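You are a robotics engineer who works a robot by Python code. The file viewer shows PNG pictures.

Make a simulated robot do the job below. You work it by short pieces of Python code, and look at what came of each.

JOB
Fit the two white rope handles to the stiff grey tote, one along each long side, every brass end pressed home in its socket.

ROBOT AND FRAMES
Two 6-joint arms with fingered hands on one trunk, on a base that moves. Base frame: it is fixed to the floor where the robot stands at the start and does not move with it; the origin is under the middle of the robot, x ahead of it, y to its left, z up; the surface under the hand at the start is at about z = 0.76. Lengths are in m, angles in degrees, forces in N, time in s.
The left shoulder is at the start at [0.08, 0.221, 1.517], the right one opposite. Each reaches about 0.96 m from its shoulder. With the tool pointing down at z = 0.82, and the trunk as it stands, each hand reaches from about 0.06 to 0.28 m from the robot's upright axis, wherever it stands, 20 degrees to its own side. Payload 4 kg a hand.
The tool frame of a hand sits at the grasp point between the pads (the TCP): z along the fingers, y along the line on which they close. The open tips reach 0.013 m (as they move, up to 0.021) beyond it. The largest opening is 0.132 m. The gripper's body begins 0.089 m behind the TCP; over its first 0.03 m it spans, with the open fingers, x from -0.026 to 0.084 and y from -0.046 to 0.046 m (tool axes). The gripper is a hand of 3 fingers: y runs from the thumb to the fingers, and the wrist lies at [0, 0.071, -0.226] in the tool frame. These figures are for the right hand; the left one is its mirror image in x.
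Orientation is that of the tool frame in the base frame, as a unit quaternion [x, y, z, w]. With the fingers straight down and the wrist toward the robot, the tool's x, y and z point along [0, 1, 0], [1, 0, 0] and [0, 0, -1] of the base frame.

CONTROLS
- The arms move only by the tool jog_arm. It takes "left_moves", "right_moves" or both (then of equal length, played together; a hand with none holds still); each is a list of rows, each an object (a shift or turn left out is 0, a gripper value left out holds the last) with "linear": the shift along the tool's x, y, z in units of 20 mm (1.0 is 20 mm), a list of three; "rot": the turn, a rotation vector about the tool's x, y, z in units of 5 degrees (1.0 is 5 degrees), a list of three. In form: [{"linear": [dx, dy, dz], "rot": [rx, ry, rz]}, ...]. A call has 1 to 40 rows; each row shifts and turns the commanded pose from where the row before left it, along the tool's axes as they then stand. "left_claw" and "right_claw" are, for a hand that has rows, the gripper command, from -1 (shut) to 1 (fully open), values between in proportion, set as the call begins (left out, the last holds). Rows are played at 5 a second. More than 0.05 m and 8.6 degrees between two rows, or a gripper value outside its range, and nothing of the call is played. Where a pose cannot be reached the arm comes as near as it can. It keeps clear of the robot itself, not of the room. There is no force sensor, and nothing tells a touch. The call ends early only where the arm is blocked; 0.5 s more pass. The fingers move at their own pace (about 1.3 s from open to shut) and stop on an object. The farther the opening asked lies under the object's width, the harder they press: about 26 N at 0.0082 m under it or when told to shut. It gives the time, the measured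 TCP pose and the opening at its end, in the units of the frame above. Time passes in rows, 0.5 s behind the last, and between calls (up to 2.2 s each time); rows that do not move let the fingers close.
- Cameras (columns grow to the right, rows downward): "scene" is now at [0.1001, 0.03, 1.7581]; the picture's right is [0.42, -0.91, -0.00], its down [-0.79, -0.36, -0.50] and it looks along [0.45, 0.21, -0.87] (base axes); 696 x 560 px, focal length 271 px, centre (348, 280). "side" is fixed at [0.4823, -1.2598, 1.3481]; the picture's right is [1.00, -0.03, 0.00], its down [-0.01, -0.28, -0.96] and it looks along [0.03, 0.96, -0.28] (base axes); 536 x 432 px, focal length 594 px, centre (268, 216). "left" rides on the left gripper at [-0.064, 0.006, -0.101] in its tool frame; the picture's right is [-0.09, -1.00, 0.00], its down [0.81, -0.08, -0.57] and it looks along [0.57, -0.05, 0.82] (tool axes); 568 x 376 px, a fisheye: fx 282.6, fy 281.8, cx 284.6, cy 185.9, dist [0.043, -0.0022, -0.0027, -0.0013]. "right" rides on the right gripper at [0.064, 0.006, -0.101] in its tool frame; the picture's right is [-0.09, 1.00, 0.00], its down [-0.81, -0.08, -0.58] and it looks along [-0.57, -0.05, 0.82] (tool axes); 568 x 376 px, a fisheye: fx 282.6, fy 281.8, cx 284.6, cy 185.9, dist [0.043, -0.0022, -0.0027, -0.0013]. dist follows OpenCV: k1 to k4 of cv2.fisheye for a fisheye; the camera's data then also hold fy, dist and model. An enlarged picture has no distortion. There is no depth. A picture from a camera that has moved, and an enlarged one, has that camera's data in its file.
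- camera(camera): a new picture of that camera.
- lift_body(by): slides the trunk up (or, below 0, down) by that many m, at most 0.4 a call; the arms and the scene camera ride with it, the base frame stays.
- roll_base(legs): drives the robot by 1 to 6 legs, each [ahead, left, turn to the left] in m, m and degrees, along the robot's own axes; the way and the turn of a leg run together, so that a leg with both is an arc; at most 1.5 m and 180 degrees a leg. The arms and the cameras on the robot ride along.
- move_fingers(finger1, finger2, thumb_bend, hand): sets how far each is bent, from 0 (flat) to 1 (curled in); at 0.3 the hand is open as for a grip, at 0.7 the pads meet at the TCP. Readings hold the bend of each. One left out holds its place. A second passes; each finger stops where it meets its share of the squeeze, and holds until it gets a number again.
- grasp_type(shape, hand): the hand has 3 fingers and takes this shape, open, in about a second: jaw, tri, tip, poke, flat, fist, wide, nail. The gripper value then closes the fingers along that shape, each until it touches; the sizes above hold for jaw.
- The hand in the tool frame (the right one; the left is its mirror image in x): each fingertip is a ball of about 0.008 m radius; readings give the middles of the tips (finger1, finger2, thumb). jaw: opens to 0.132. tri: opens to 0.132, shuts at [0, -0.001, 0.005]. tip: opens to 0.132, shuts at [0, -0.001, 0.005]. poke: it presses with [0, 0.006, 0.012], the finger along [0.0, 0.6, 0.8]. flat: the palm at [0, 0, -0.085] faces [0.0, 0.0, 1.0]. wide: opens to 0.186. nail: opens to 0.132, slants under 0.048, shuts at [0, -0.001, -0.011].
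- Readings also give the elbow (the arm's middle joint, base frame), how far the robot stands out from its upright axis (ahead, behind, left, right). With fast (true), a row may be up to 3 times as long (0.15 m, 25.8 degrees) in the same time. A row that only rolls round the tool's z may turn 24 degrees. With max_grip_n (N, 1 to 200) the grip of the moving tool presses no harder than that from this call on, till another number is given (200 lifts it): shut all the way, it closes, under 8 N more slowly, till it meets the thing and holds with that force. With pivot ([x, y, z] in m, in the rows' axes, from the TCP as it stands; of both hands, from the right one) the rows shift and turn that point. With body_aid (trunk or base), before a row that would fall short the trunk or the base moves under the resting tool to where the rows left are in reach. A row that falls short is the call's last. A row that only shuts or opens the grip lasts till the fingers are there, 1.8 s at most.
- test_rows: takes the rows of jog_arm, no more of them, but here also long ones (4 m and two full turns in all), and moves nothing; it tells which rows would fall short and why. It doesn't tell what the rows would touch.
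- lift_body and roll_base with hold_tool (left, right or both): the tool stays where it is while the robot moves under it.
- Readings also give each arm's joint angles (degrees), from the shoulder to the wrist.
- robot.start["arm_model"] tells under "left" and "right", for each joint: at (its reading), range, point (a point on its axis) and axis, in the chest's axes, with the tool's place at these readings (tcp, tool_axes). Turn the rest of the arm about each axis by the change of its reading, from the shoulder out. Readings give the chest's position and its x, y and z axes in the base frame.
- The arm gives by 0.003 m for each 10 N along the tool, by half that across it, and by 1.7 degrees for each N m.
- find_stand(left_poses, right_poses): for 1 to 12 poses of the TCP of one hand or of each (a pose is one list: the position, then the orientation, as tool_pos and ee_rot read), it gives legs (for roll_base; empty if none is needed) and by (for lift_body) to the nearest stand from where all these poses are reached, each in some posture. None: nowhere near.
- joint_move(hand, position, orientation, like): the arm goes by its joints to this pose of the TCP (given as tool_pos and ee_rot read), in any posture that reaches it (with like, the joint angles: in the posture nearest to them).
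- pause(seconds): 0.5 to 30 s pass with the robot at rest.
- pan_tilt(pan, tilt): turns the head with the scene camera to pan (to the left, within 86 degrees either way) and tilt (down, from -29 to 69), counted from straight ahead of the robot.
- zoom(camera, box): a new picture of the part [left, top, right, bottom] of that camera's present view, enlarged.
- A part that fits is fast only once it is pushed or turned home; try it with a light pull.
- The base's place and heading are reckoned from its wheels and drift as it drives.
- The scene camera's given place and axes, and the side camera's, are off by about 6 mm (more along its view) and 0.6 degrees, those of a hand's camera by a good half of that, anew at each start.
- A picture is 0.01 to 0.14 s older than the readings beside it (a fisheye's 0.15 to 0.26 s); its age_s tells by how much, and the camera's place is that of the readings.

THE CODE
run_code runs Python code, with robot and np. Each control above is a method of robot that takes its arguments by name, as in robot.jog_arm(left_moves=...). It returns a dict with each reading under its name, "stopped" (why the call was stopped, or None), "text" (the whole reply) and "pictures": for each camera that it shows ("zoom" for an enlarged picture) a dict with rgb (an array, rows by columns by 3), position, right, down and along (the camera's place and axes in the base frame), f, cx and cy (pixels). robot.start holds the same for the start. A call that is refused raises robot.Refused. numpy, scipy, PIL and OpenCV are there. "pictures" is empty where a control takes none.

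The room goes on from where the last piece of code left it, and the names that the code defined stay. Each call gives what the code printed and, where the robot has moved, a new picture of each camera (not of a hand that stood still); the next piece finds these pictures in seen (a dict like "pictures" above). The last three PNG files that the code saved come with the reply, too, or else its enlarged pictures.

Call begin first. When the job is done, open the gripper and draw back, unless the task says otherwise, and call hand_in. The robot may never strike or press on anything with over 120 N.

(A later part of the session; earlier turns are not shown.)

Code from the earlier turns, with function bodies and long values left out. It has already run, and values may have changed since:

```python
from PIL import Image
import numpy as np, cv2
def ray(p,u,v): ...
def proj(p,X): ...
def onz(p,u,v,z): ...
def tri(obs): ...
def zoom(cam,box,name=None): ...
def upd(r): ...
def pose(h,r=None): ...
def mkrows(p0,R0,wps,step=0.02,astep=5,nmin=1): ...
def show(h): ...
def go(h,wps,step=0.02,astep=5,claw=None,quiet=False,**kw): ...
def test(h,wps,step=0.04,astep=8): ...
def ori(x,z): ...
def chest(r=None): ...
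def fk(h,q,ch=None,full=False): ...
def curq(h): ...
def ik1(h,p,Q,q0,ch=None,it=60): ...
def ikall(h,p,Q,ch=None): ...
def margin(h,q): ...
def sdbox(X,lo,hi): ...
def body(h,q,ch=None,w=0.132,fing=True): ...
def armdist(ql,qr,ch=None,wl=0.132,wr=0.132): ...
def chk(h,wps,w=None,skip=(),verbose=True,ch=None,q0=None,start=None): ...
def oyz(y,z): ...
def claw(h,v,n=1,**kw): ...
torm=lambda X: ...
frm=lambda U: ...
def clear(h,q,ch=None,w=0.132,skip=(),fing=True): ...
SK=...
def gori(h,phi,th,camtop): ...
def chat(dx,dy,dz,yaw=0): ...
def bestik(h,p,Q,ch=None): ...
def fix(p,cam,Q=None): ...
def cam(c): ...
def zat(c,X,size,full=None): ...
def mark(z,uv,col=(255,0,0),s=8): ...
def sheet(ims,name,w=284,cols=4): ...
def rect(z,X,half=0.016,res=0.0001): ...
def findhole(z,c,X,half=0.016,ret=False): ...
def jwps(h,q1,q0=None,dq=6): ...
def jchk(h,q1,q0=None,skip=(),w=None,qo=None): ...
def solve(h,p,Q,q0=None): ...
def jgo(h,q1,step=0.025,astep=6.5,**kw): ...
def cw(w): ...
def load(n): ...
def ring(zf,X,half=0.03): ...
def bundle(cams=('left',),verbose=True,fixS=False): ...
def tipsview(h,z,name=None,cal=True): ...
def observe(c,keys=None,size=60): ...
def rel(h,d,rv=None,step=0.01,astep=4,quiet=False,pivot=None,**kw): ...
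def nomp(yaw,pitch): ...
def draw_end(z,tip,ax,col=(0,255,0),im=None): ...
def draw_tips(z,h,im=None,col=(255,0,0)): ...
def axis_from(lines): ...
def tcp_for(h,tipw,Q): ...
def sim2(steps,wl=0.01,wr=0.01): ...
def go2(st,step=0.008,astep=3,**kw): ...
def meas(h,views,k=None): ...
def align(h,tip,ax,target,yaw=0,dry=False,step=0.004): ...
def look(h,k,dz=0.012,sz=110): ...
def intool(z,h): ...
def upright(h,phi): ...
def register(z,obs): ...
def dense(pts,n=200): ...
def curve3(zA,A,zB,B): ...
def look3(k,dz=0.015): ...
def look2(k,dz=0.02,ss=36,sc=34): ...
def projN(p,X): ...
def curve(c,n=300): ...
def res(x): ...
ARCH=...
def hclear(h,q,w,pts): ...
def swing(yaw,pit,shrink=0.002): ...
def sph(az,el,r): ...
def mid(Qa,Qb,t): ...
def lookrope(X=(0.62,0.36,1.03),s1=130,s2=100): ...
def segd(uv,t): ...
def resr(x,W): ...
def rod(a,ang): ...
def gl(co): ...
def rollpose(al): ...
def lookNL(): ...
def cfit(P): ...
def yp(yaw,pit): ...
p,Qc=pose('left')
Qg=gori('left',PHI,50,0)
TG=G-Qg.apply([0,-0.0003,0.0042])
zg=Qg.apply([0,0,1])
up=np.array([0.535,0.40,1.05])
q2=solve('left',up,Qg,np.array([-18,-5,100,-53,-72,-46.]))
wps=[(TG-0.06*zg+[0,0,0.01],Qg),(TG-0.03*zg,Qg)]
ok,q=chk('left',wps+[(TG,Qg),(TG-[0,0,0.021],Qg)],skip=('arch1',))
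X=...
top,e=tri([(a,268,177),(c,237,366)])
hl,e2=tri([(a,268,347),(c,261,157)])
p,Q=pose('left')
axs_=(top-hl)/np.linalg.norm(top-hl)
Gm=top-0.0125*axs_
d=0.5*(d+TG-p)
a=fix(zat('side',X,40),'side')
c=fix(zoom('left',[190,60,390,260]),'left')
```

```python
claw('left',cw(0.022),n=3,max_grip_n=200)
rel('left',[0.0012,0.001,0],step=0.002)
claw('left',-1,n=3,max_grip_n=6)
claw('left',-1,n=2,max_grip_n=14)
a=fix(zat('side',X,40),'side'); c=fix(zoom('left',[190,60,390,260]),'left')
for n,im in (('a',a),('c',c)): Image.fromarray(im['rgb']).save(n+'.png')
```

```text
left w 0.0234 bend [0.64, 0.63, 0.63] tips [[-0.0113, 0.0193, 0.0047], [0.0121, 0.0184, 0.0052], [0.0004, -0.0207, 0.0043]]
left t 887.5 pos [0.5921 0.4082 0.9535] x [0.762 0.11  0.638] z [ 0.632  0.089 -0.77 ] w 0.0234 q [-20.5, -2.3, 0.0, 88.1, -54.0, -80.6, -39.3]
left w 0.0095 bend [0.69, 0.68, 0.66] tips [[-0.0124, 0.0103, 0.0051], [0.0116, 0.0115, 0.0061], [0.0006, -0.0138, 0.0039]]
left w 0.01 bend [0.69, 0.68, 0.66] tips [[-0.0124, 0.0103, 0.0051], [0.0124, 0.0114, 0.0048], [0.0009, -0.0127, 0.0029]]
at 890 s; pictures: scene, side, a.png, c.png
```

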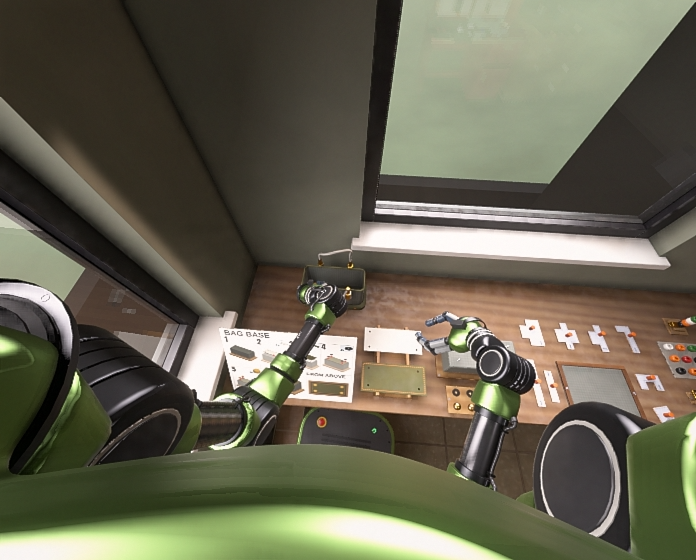

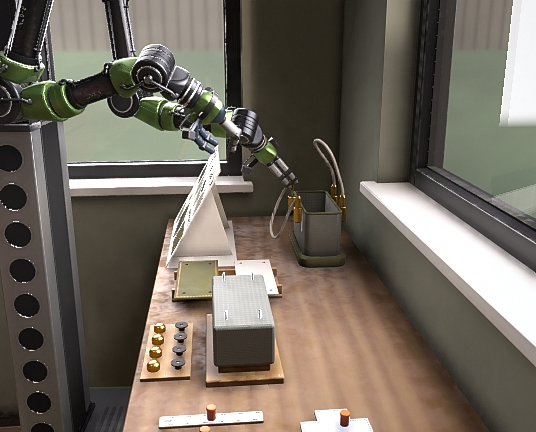

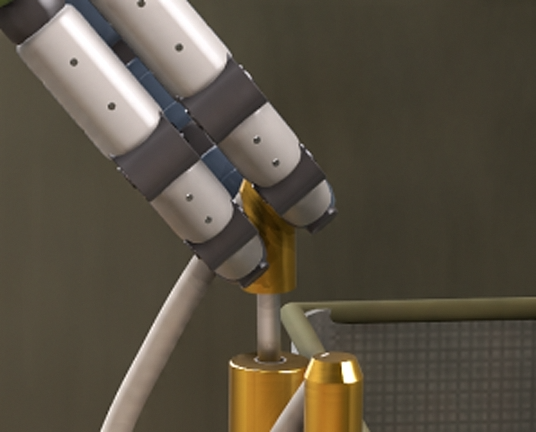

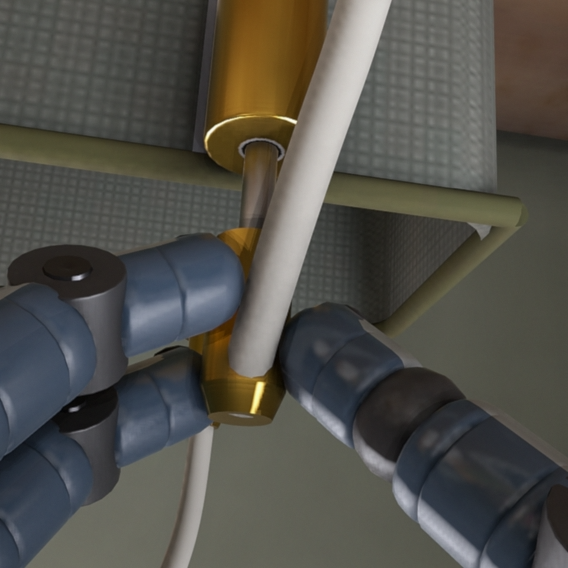

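```python
def lk():
    return [zat('side',SK['NL']+[0,0,0.012],28)['rgb'],zoom('left',[220,60,360,200])['rgb']]
r=rel('left',[0,0,-0.008],step=0.002); i1=lk()
r=rel('left',[0,0,-0.006],step=0.002); i2=lk()
sheet(i1+i2,'s',450,4)
```

```text
left t 891.0 pos [0.5908 0.408  0.9473] x [0.761 0.111 0.639] z [ 0.633  0.087 -0.769] w 0.0093 q [-20.5, -2.1, 0.0, 86.9, -54.2, -79.9, -38.3]
left t 892.1 pos [0.5927 0.4073 0.9448] x [0.757 0.11  0.644] z [ 0.637  0.095 -0.765] w 0.0093 q [-20.7, -1.7, 0.0, 85.7, -54.7, -79.8, -37.3]
at 892 s; pictures: scene, left, side, s.png
```

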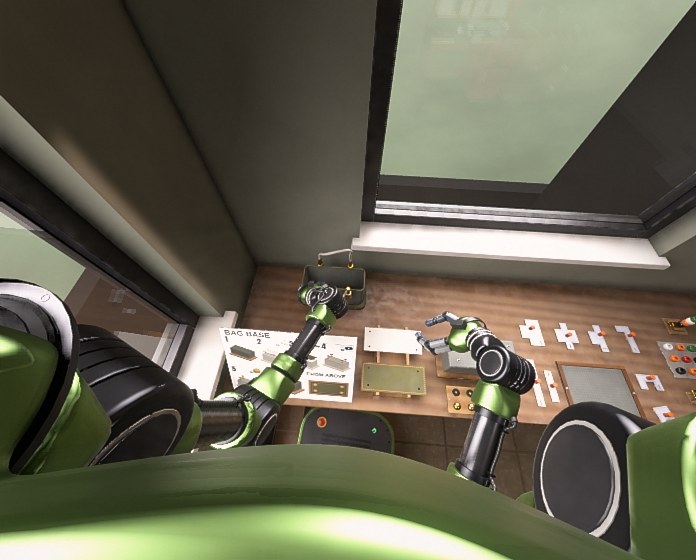

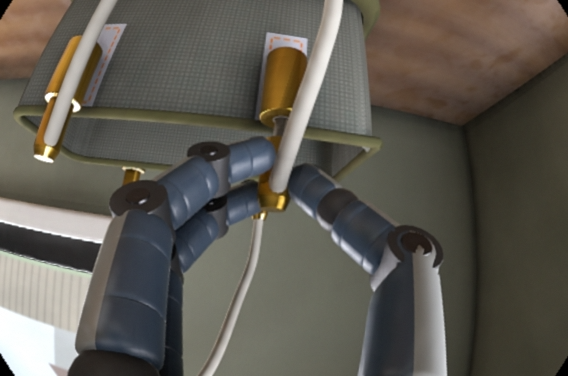

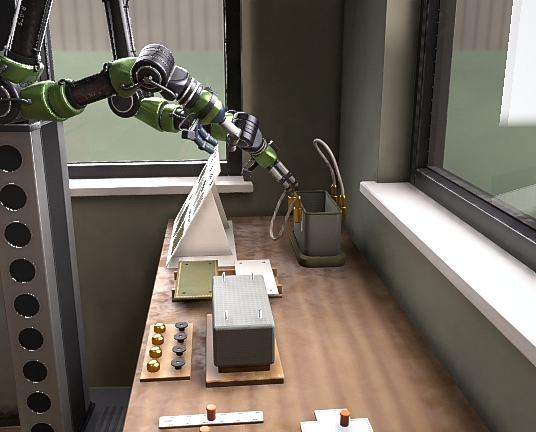

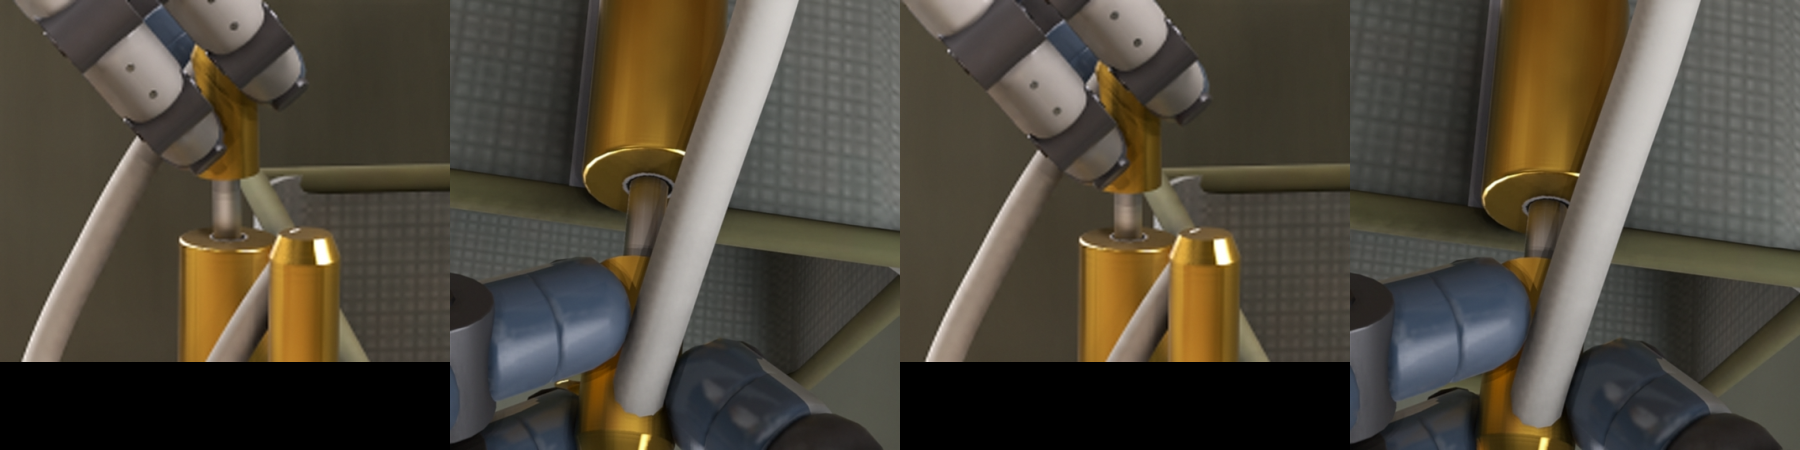

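```python
r=rel('left',[0,0,-0.006],step=0.002,max_grip_n=20); i1=lk()
r=rel('left',[0,0,-0.004],step=0.002); i2=lk()
sheet(i1+i2,'s',450,4)
```

```text
left t 893.2 pos [0.5923 0.4091 0.9415] x [0.754 0.11  0.648] z [ 0.641  0.094 -0.762] w 0.0104 q [-20.6, -1.6, 0.0, 84.8, -54.9, -79.2, -36.7]
left t 893.9 pos [0.5911 0.4079 0.9369] x [0.756 0.11  0.646] z [ 0.639  0.093 -0.764] w 0.0105 q [-20.6, -1.4, 0.0, 83.7, -55.0, -78.7, -36.0]
at 894 s; pictures: scene, left, side, s.png
```

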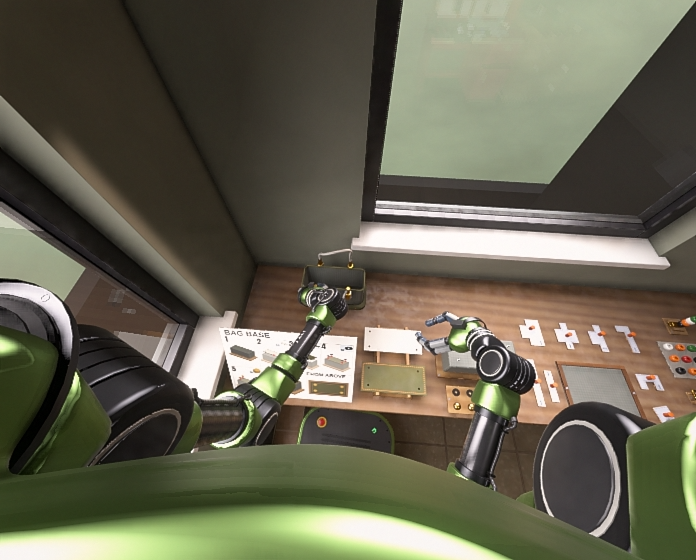

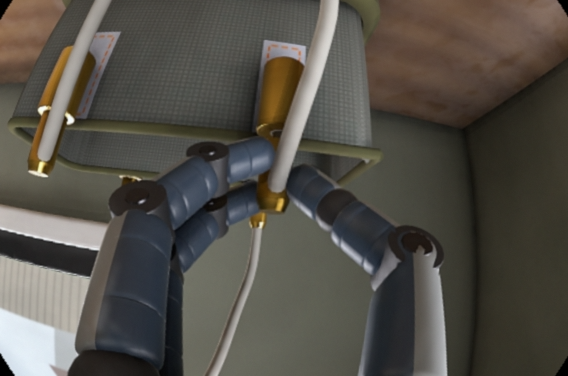

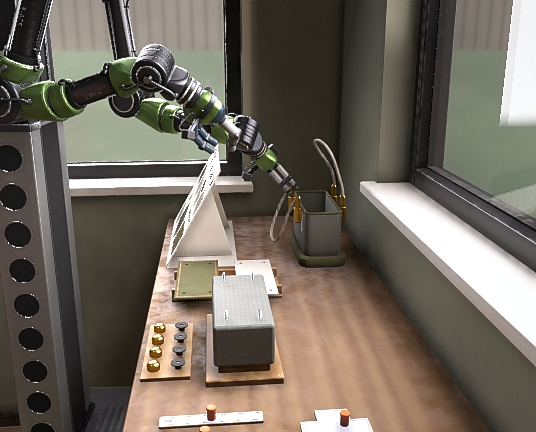

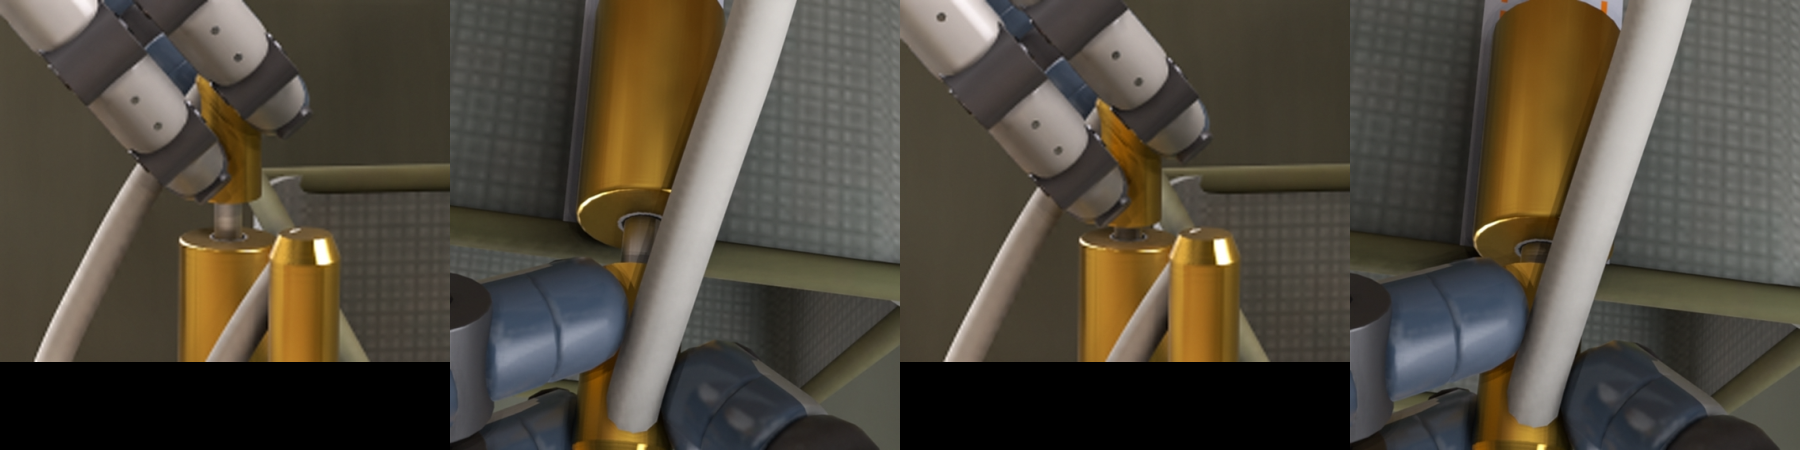

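```python
ims=[];ims2=[]
for d in (0.003,0.003,0.0025):
    r=rel('left',[0,0,-d],step=0.0015,max_grip_n=22); i=lk(); ims.append(i[0]); ims2.append(i[1])
sheet(ims+ims2,'s',500,3)
```

```text
left t 894.7 pos [0.5911 0.4084 0.9315] x [0.754 0.11  0.648] z [ 0.641  0.094 -0.762] w 0.0104 q [-20.7, -1.3, 0.0, 83.1, -55.1, -78.4, -35.4]
left t 895.4 pos [0.5914 0.4086 0.9301] x [0.755 0.108 0.646] z [ 0.639  0.095 -0.763] w 0.0104 q [-20.6, -1.2, 0.0, 82.7, -55.2, -78.2, -35.2]
left t 896.0 pos [0.5915 0.4085 0.9297] x [0.754 0.111 0.648] z [ 0.64   0.096 -0.762] w 0.0105 q [-20.6, -1.1, 0.0, 82.5, -55.2, -78.1, -35.0]
at 896 s; pictures: scene, left, side, s.png
```

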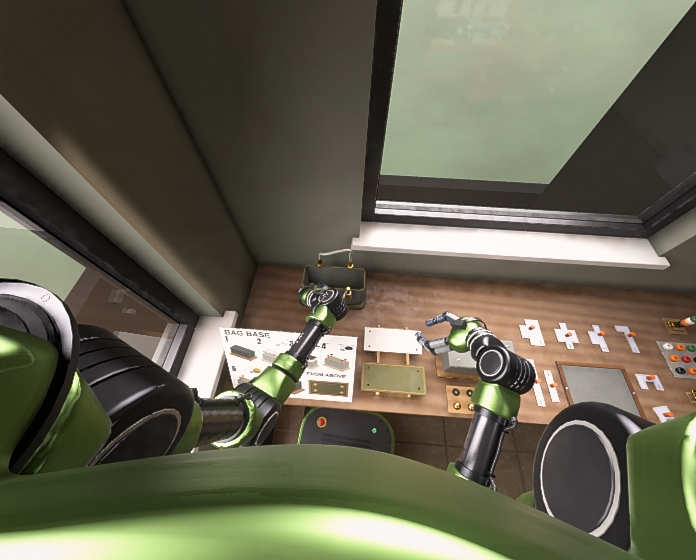

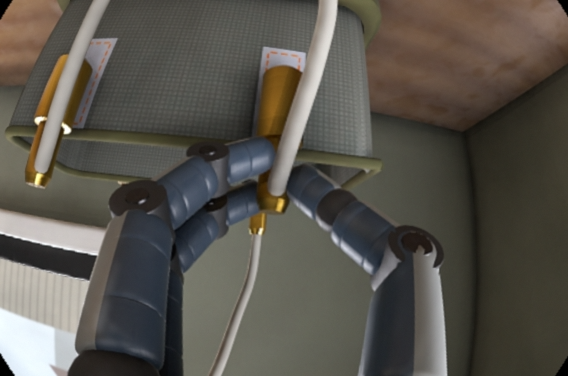

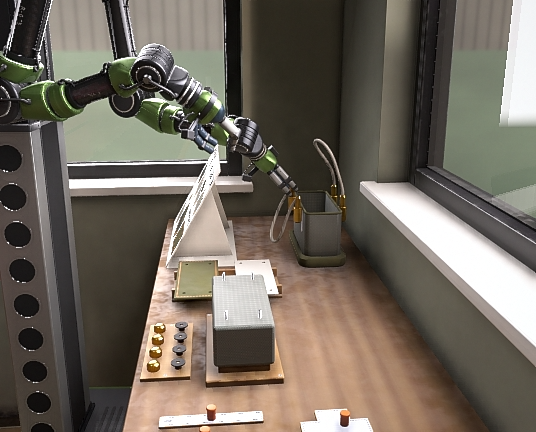

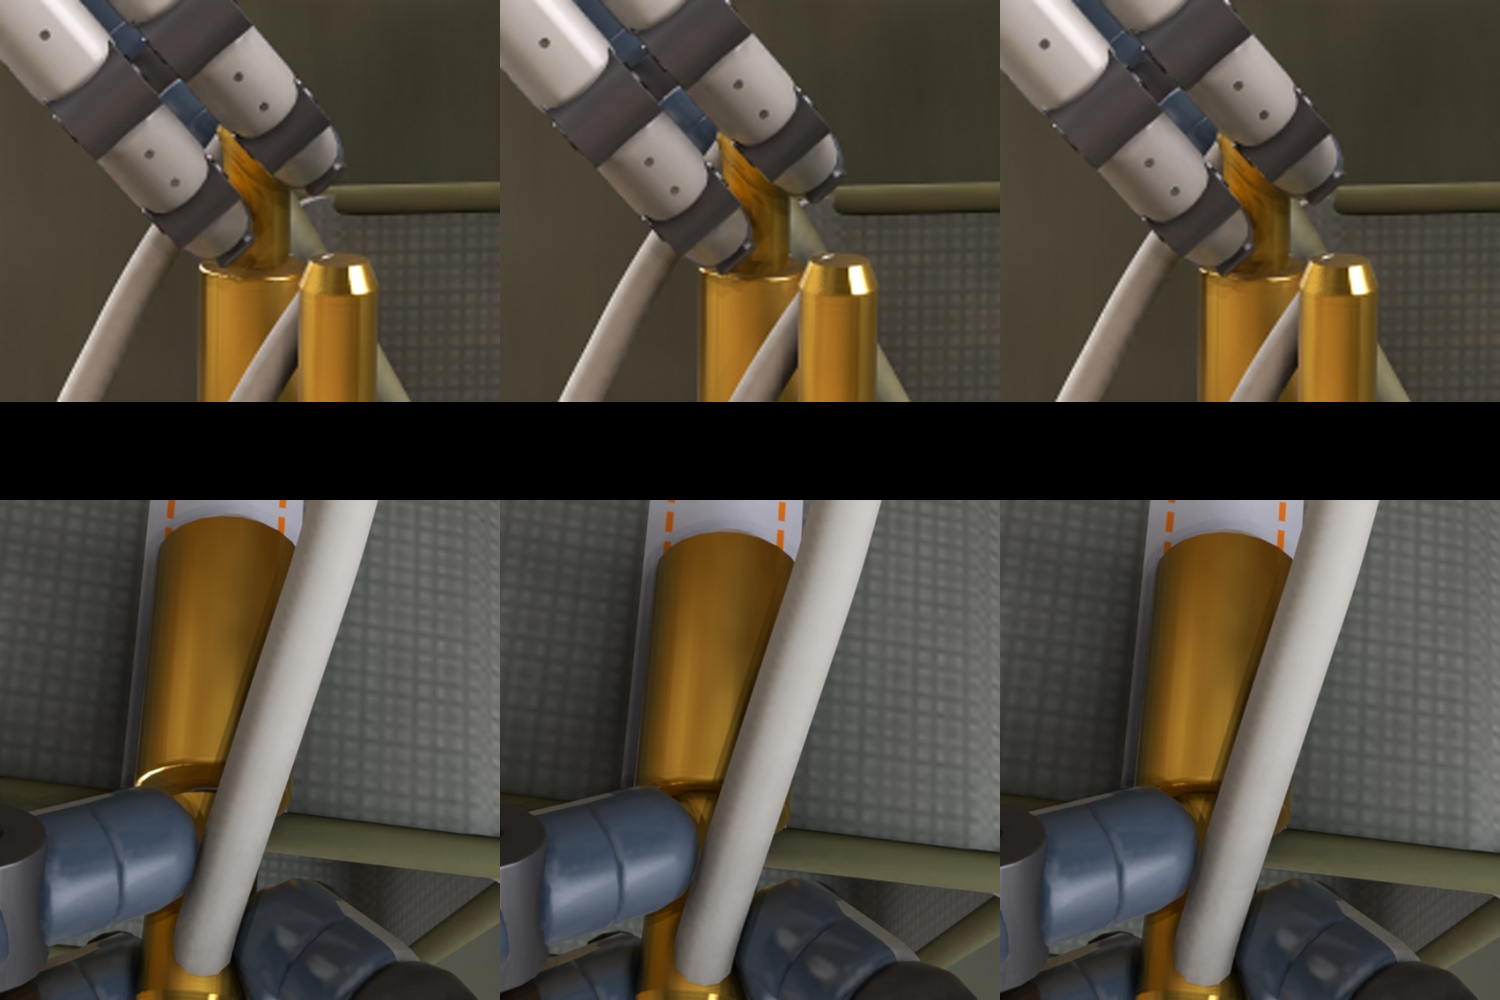

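```python
ims=[]
for d in (0.008,0.003,0.0015):
    r=rel('left',[0,0,d],step=0.0015); ims.append(lk()[0])
sheet(ims,'s',500,3)
```

```text
left t 897.5 pos [0.5913 0.4087 0.9302] x [0.757 0.108 0.644] z [ 0.637  0.095 -0.765] w 0.0103 q [-20.7, -1.3, 0.0, 83.1, -55.0, -78.5, -35.7]
left t 899.0 pos [0.5912 0.4074 0.9315] x [0.761 0.11  0.639] z [ 0.632  0.095 -0.769] w 0.0101 q [-20.8, -1.4, 0.0, 83.4, -54.8, -78.9, -36.1]
left t 899.5 pos [0.592  0.4071 0.9321] x [0.761 0.11  0.639] z [ 0.632  0.095 -0.769] w 0.01 q [-20.7, -1.4, 0.0, 83.6, -54.8, -78.9, -36.3]
at 900 s; pictures: scene, side, s.png
```

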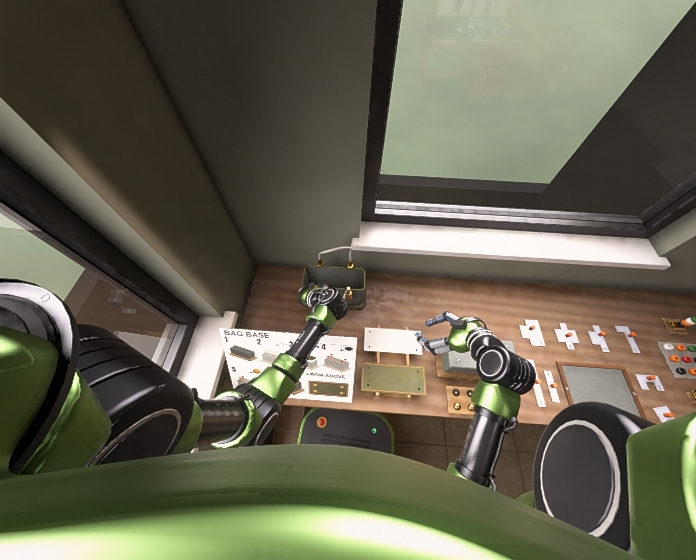

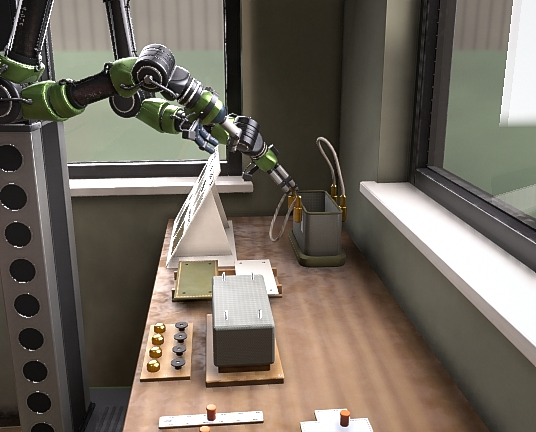

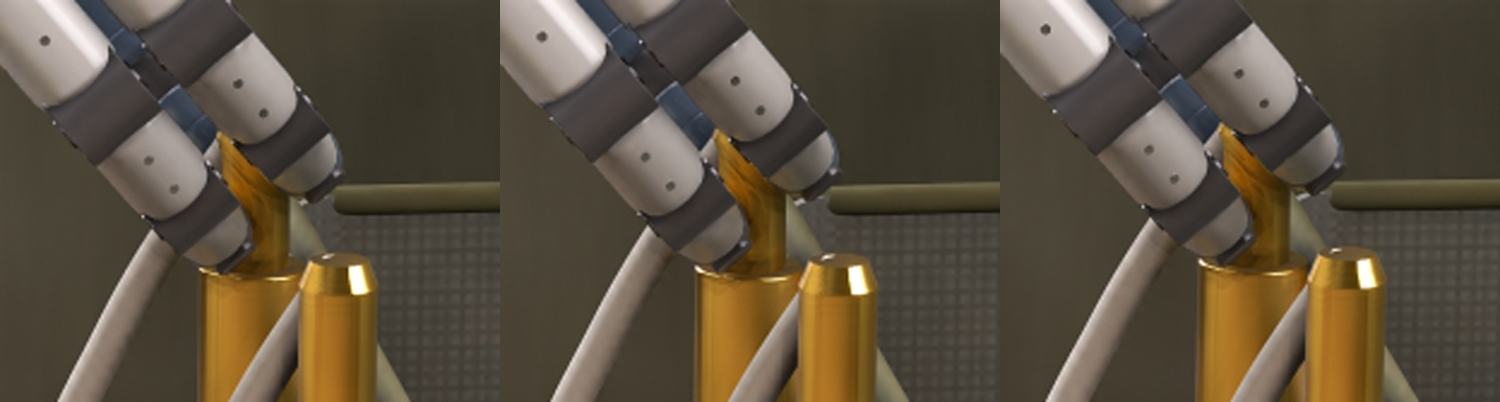

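```python
rel('left',[0,0,-0.003],step=0.001)
claw('left',cw(0.032),n=4,max_grip_n=200)
i1=lk()
p,Q=pose('left')
wps=[(p+[-0.004,0,0.015],Q),(p+[-0.025,-0.003,0.05],Q),(p+[-0.04,-0.005,0.085],Q)]
ok,q=chk('left',wps,skip=('arch1',)); print(ok)
if ok: go('left',wps,step=0.008)
upd(robot.pause(seconds=2))
a=zat('side',np.array([0.66,0.36,0.925]),64); Image.fromarray(a['rgb']).save('a.png')
c=zoom('left',[60,0,400,200]); Image.fromarray(c['rgb']).save('c.png')
sheet(i1,'s',500,2)
```

```text
left t 900.6 pos [0.5917 0.407  0.9321] x [0.761 0.108 0.639] z [ 0.633  0.094 -0.769] w 0.01 q [-20.7, -1.4, 0.0, 83.6, -54.7, -78.8, -36.3]
left w 0.0331 bend [0.6, 0.6, 0.6] tips [[-0.0116, 0.0238, 0.0054], [0.012, 0.0241, 0.0049], [-0.0004, -0.0241, 0.0037]]
[0.5875 0.4092 0.9475] q [-21.  -3.  88. -54. -81. -39.] margin 34.5 err 0.0 jump 4 (0.021, 'tip', 'tote') (0.179, 'wrist', 'tip')
[0.5665 0.4062 0.9825] q [-22.  -6.  97. -54. -85. -43.] margin 29.6 err 0.0 jump 3 (0.035, 'cam', 'sign') (0.173, 'wrist', 'tip')
[0.5515 0.4042 1.0175] q [-24.  -8. 105. -54. -90. -46.] margin 25.1 err 0.0 jump 4 (0.03, 'cam', 'sign') (0.173, 'wrist', 'tip')
True
left t 905.8 pos [0.5506 0.4033 1.016 ] x [0.76  0.107 0.641] z [ 0.634  0.096 -0.767] w 0.0331 q [-24.1, -8.5, 0.0, 104.6, -54.0, -89.7, -45.6]
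at 908 s; pictures: scene, left, side, a.png, c.png, s.png
```

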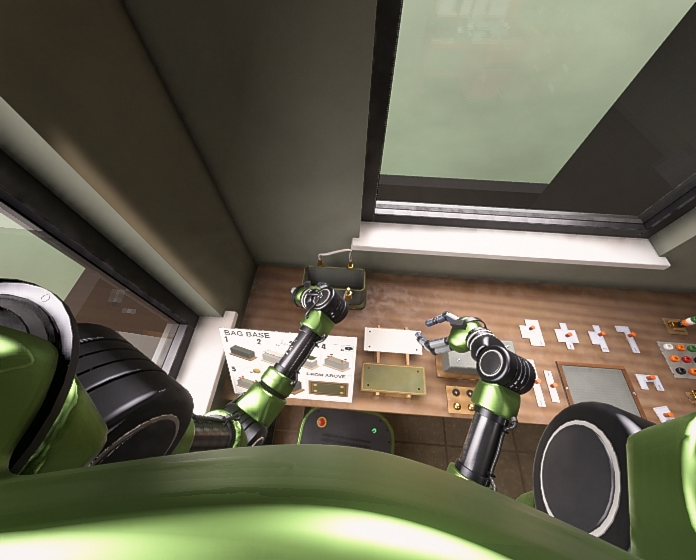

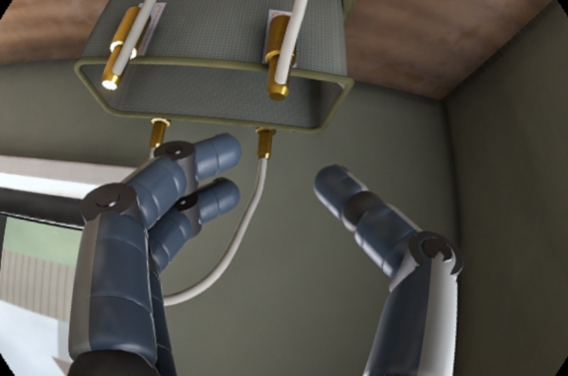

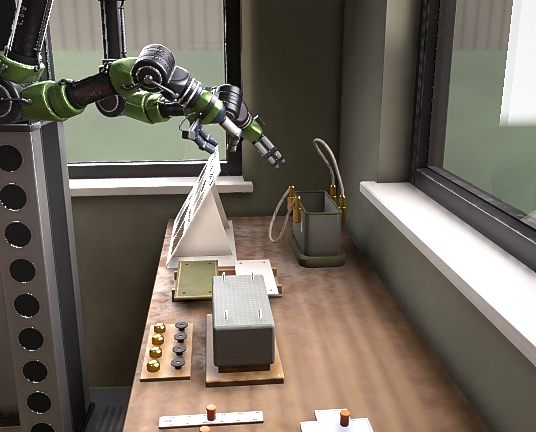

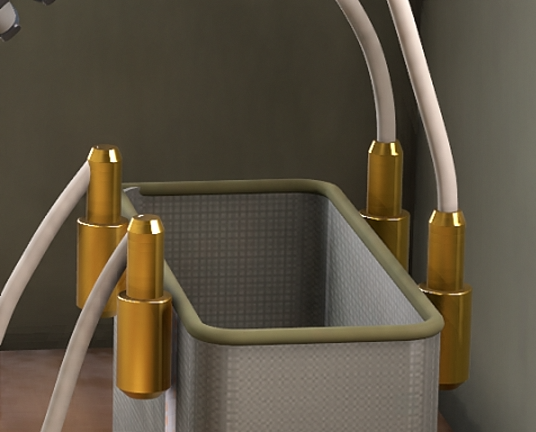

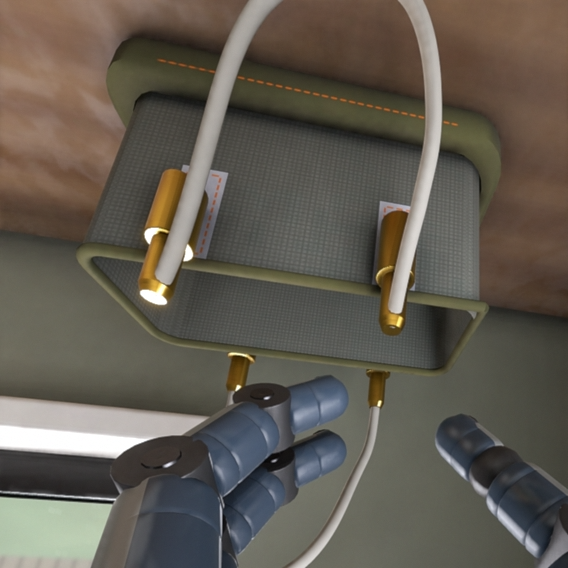

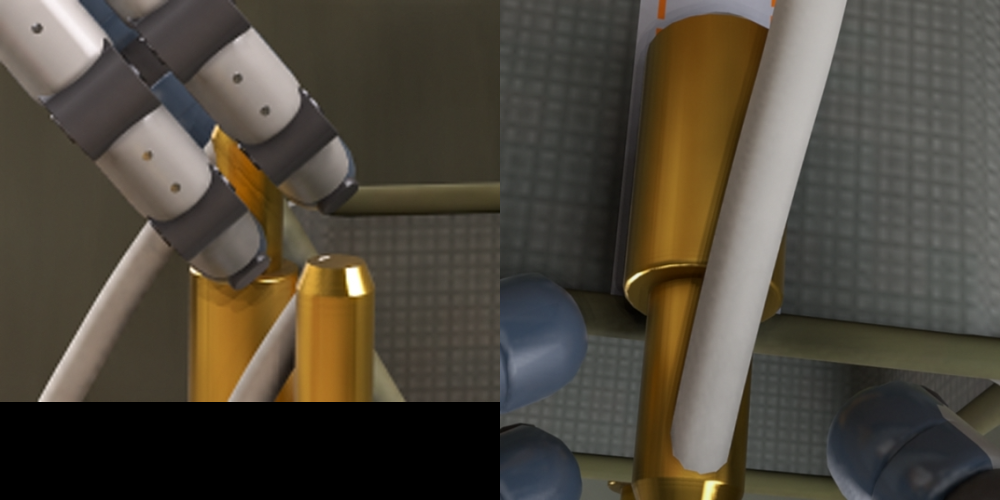

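```python
p,Q=pose('left')
wps=[(p+[0.0,0.0,0.08],Q),(np.array([0.50,0.42,1.17]),gori('left',-10,45,0)),(np.array([0.45,0.44,1.20]),gori('left',-20,40,0))]
ok,q=chk('left',wps,skip=('arch1',)); print(ok,hclear('left',q,0.132,ARCH),clear('left',q,None,0.132,('arch1',)),clear('right',curq('right'),None,0.132,('arch1',)))
if ok:
    go('left',wps,step=0.015)
    claw('left',1,n=5,max_grip_n=200); claw('right',1,n=5,max_grip_n=200)
    upd(robot.pause(seconds=4))
ims=[]
for cam_,sz in (('side',22),('scene',20)):
    for k in ('NL','NR','WL','WR'):
        ims.append(zat(cam_,SK[k]+[0,0,0.008],sz)['rgb'])
sheet(ims,'s',440,4)
Image.fromarray(zat('scene',np.array([0.63,0.36,0.9]),110)['rgb']).save('b.png')
```

```text
[0.5506 0.4033 1.0961] q [-24.  -7. 117. -55. -98. -57.] margin 17.2 err 0.0 jump 3 (0.04, 'cam', 'sign') (0.177, 'wrist', 'tip')
[0.5  0.42 1.17] q [-17. -21. 139. -45. -82. -75.] margin 7.8 err 0.0 jump 5 (0.103, 'cam', 'sign') (0.217, 'wrist', 'fing')
[0.45 0.44 1.2 ] q [ -4. -34. 147. -31. -63. -86.] margin 0.0 err 0.0293 jump 5 (0.117, 'elbow', 'lwall') (0.25, 'elbow', 'elbow')
False (0.222, 'tip') (0.129, 'elbow', 'lwall') (0.158, 'tip', 'sign')
at 908 s; pictures: s.png, b.png
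```

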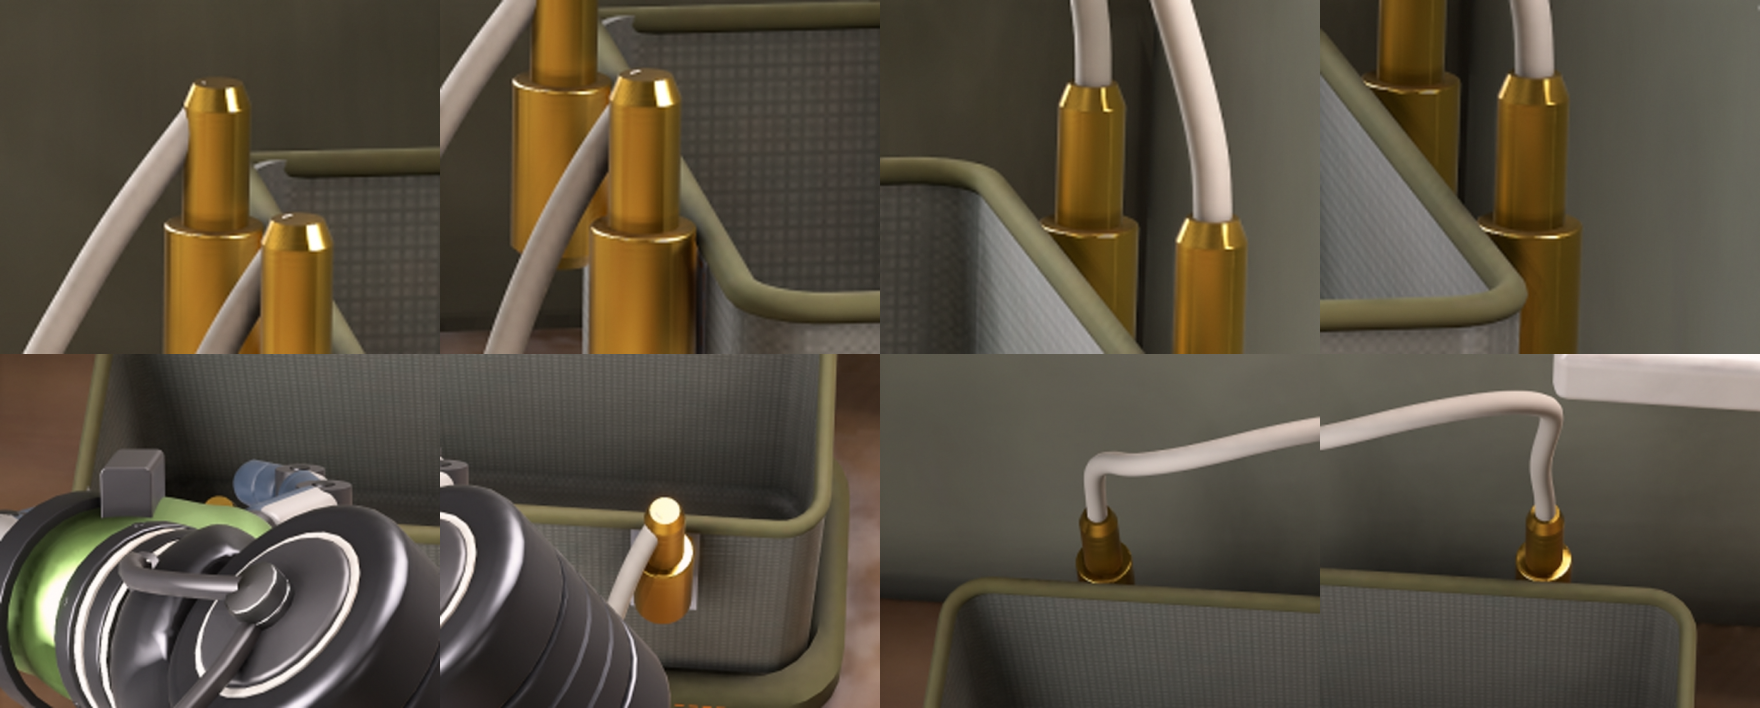

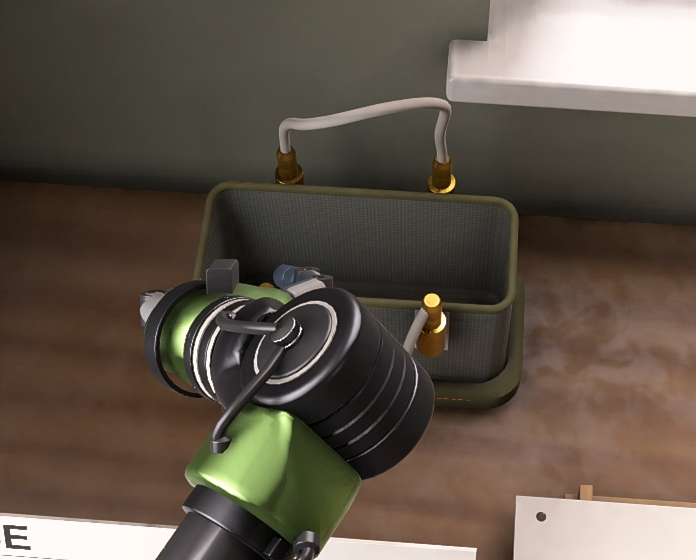

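```python
ims=[];ZZ={}
for k in ('NL','NR','WL','WR'):
    z_=fix(zat('side',SK[k]+[0,0,0.012],20),'side'); ZZ[k]=z_
    u,v=proj(z_,SK[k]+[0,0,0.012]); dist=np.linalg.norm(SK[k]-z_['position']); sc=z_['f']/dist/1000
    # resample to 14 px per mm
    f_=14/sc; Mx=np.array([[f_,0,210-f_*u],[0,f_,380-f_*v]])
    im=cv2.warpAffine(z_['rgb'],Mx,(420,720),flags=cv2.INTER_CUBIC); ims.append(im); print(k,sc)
big=np.hstack(ims).copy()
for y in range(0,720,28): cv2.line(big,(0,y),(8,y),(255,255,255),1)
Image.fromarray(big).save('s.png')
c1=zat('left',SK['NL']+[0,0,0.012],50); c2=zat('left',SK['NR']+[0,0,0.012],60)
sheet([c1['rgb'],c2['rgb']],'t',568,2)
```

```text
NL 5.440075205172817
NR 5.827284570717802
WL 5.373449515431695
WR 5.745386754573314
at 908 s; pictures: s.png, t.png
```

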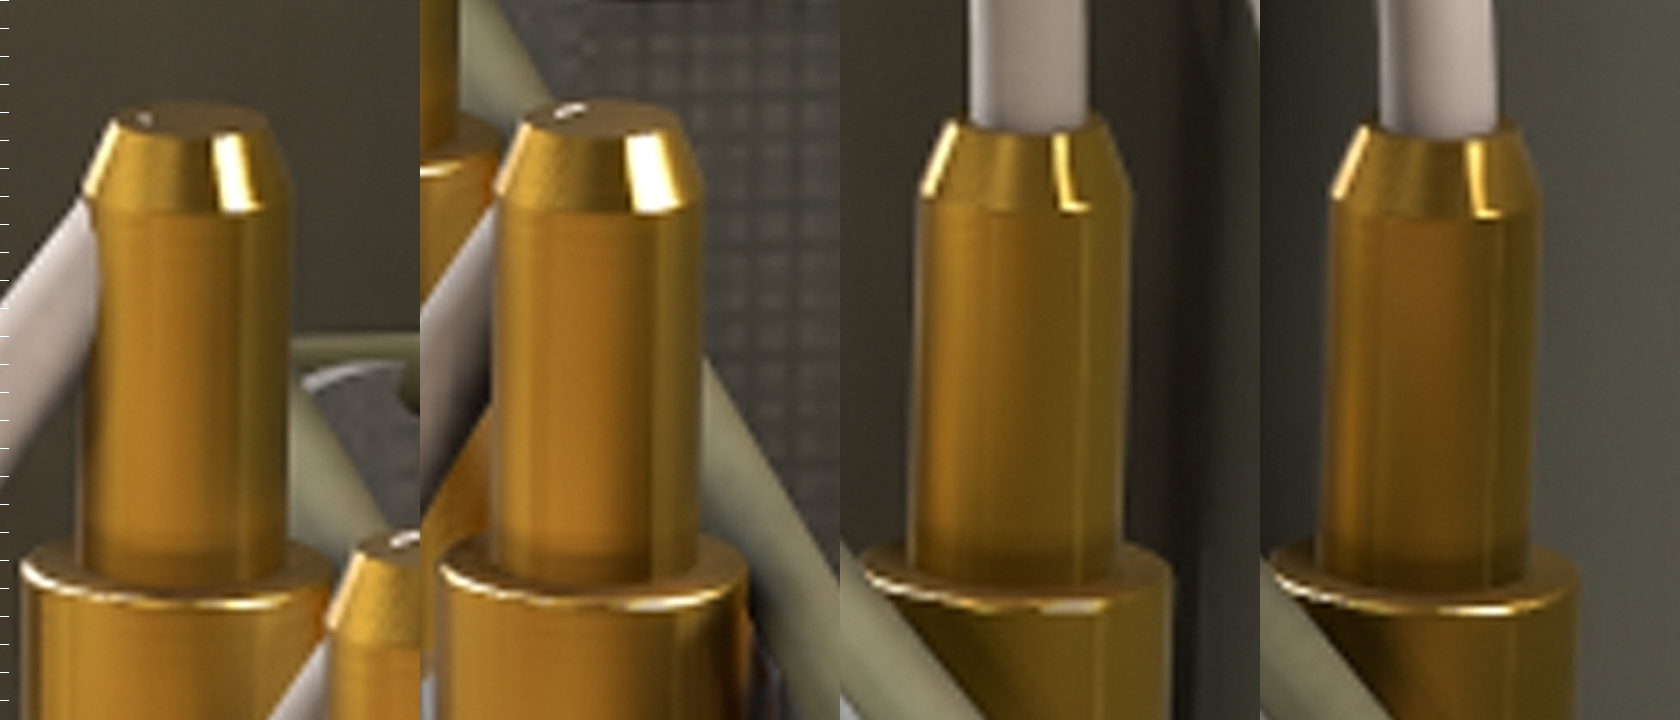

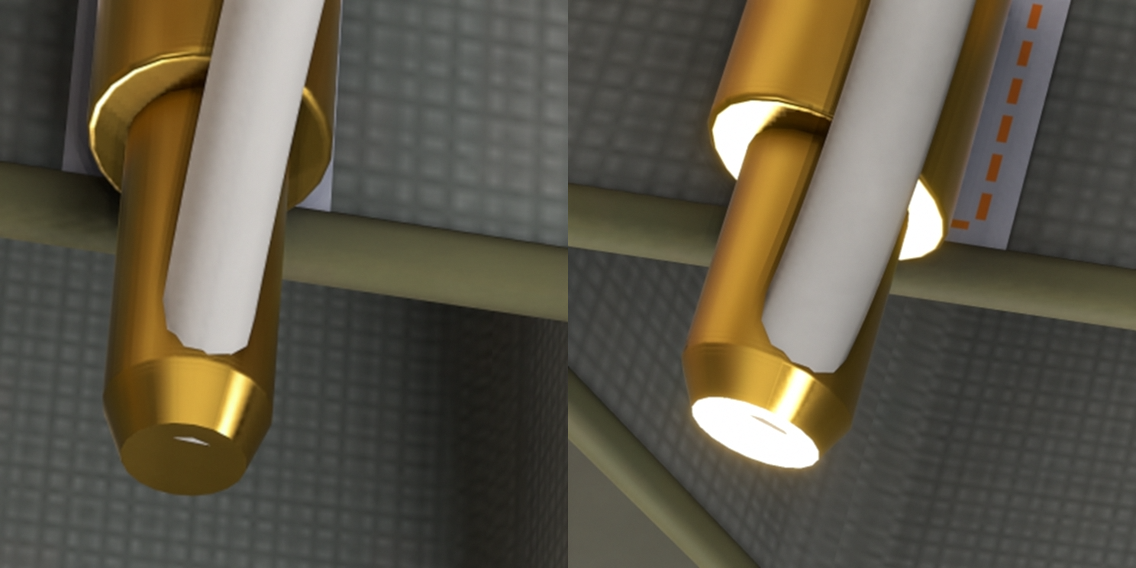

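```python
p,Q=pose('left')
wps=[(p+[0.0,0.0,0.08],Q),(np.array([0.51,0.45,1.17]),gori('left',-15,50,0)),(np.array([0.49,0.50,1.19]),gori('left',-25,55,0))]
ok,q=chk('left',wps,skip=('arch1',)); print(ok,hclear('left',q,0.132,ARCH),clear('left',q,None,0.132,('arch1',)),clear('right',curq('right'),None,0.132,('arch1',)))
if ok:
    go('left',wps,step=0.015)
    claw('left',1,n=5,max_grip_n=200); claw('right',1,n=5,max_grip_n=200)
    upd(robot.pause(seconds=5))
    Image.fromarray(zat('scene',np.array([0.63,0.36,0.9]),110)['rgb']).save('b.png')
    Image.fromarray(zat('side',np.array([0.63,0.36,0.92]),150)['rgb']).save('a.png')
    Image.fromarray(robot.start['pictures']['side']['rgb']).save('start_side.png')
```

```text
[0.5506 0.4033 1.0961] q [-24.  -7. 117. -55. -98. -57.] margin 17.2 err 0.0 jump 3 (0.04, 'cam', 'sign') (0.177, 'wrist', 'tip')
[0.51 0.45 1.17] q [ -6. -18. 139. -35. -79. -91.] margin 7.7 err 0.0 jump 8 (0.106, 'cam', 'sign') (0.225, 'wrist', 'fing')
[0.49 0.5  1.19] q [  12.  -15.  144.  -15.  -79. -118.] margin 3.2 err 0.0 jump 9 (0.13, 'palm', 'lwall') (0.234, 'elbow', 'elbow')
True (0.212, 'tip') (0.13, 'palm', 'lwall') (0.158, 'tip', 'sign')
left t 911.8 pos [0.4899 0.5009 1.1889] x [ 0.74  -0.346  0.577] z [ 0.522 -0.245 -0.817] w 0.0331 q [11.7, -16.1, 0.0, 143.6, -14.9, -78.1, -117.1]
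left w 0.1319 bend [0.3, 0.3, 0.25] tips [[-0.0125, 0.0739, 0.0049], [0.0125, 0.0739, 0.0047], [-0.0004, -0.0754, 0.0041]]
right w 0.1312 bend [0.3, 0.3, 0.31] tips [[0.0125, 0.0743, 0.0052], [-0.0115, 0.074, 0.0048], [0.0005, -0.0746, 0.0037]]
at 921 s; pictures: scene, right, left, side, b.png, a.png, start_side.png
```

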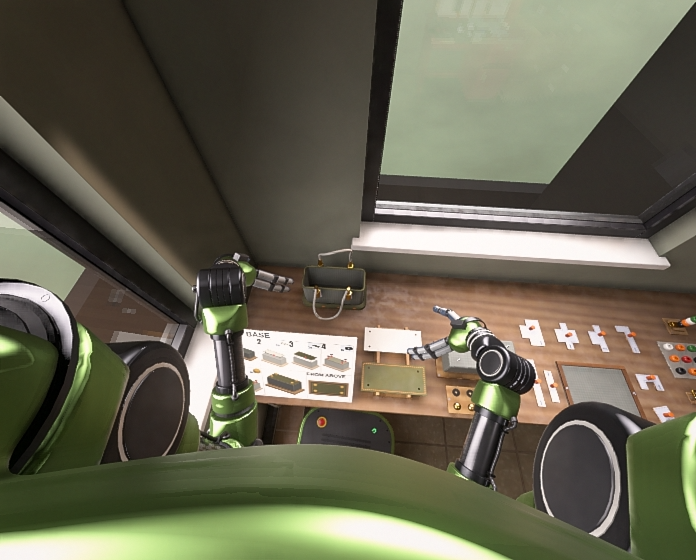

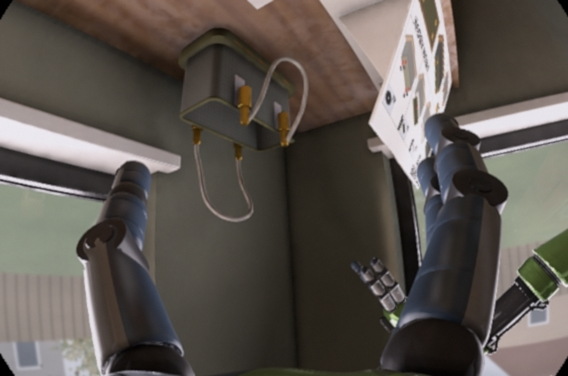

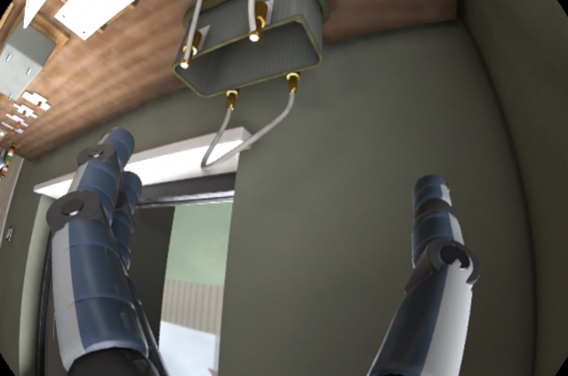

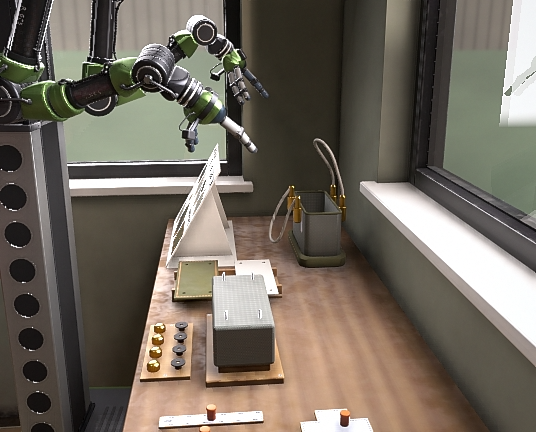

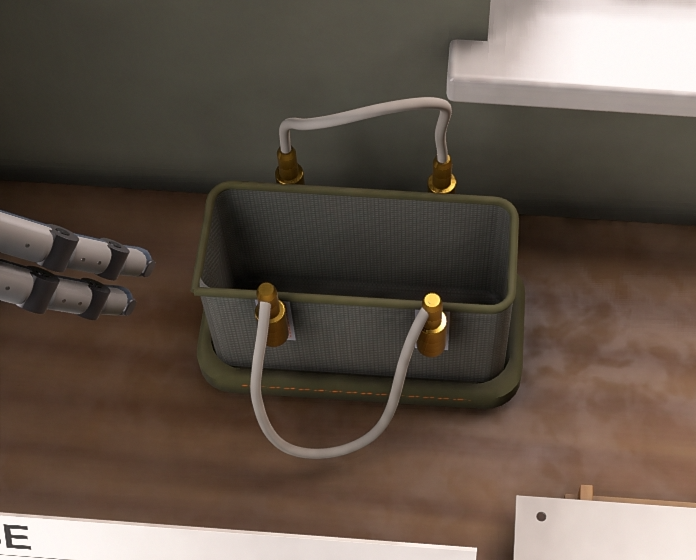

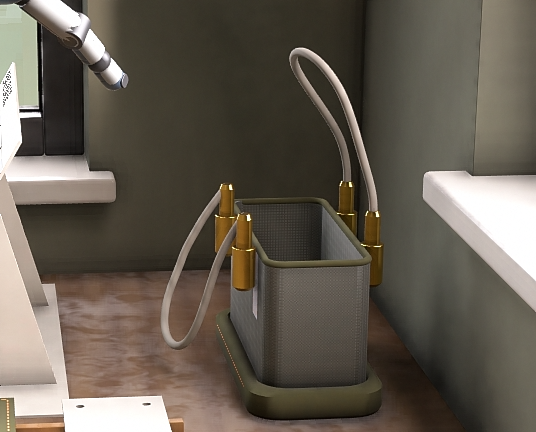

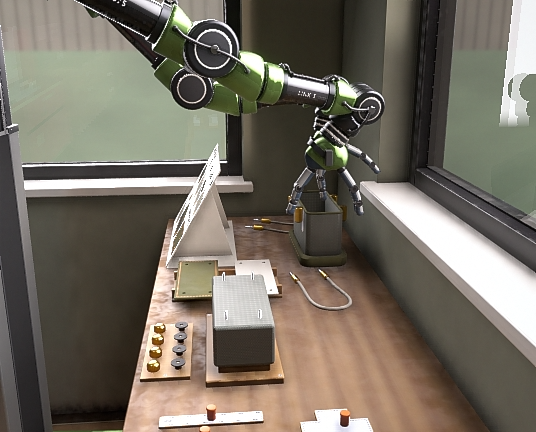

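Request:
hand_in()

```text
Handed in.
```

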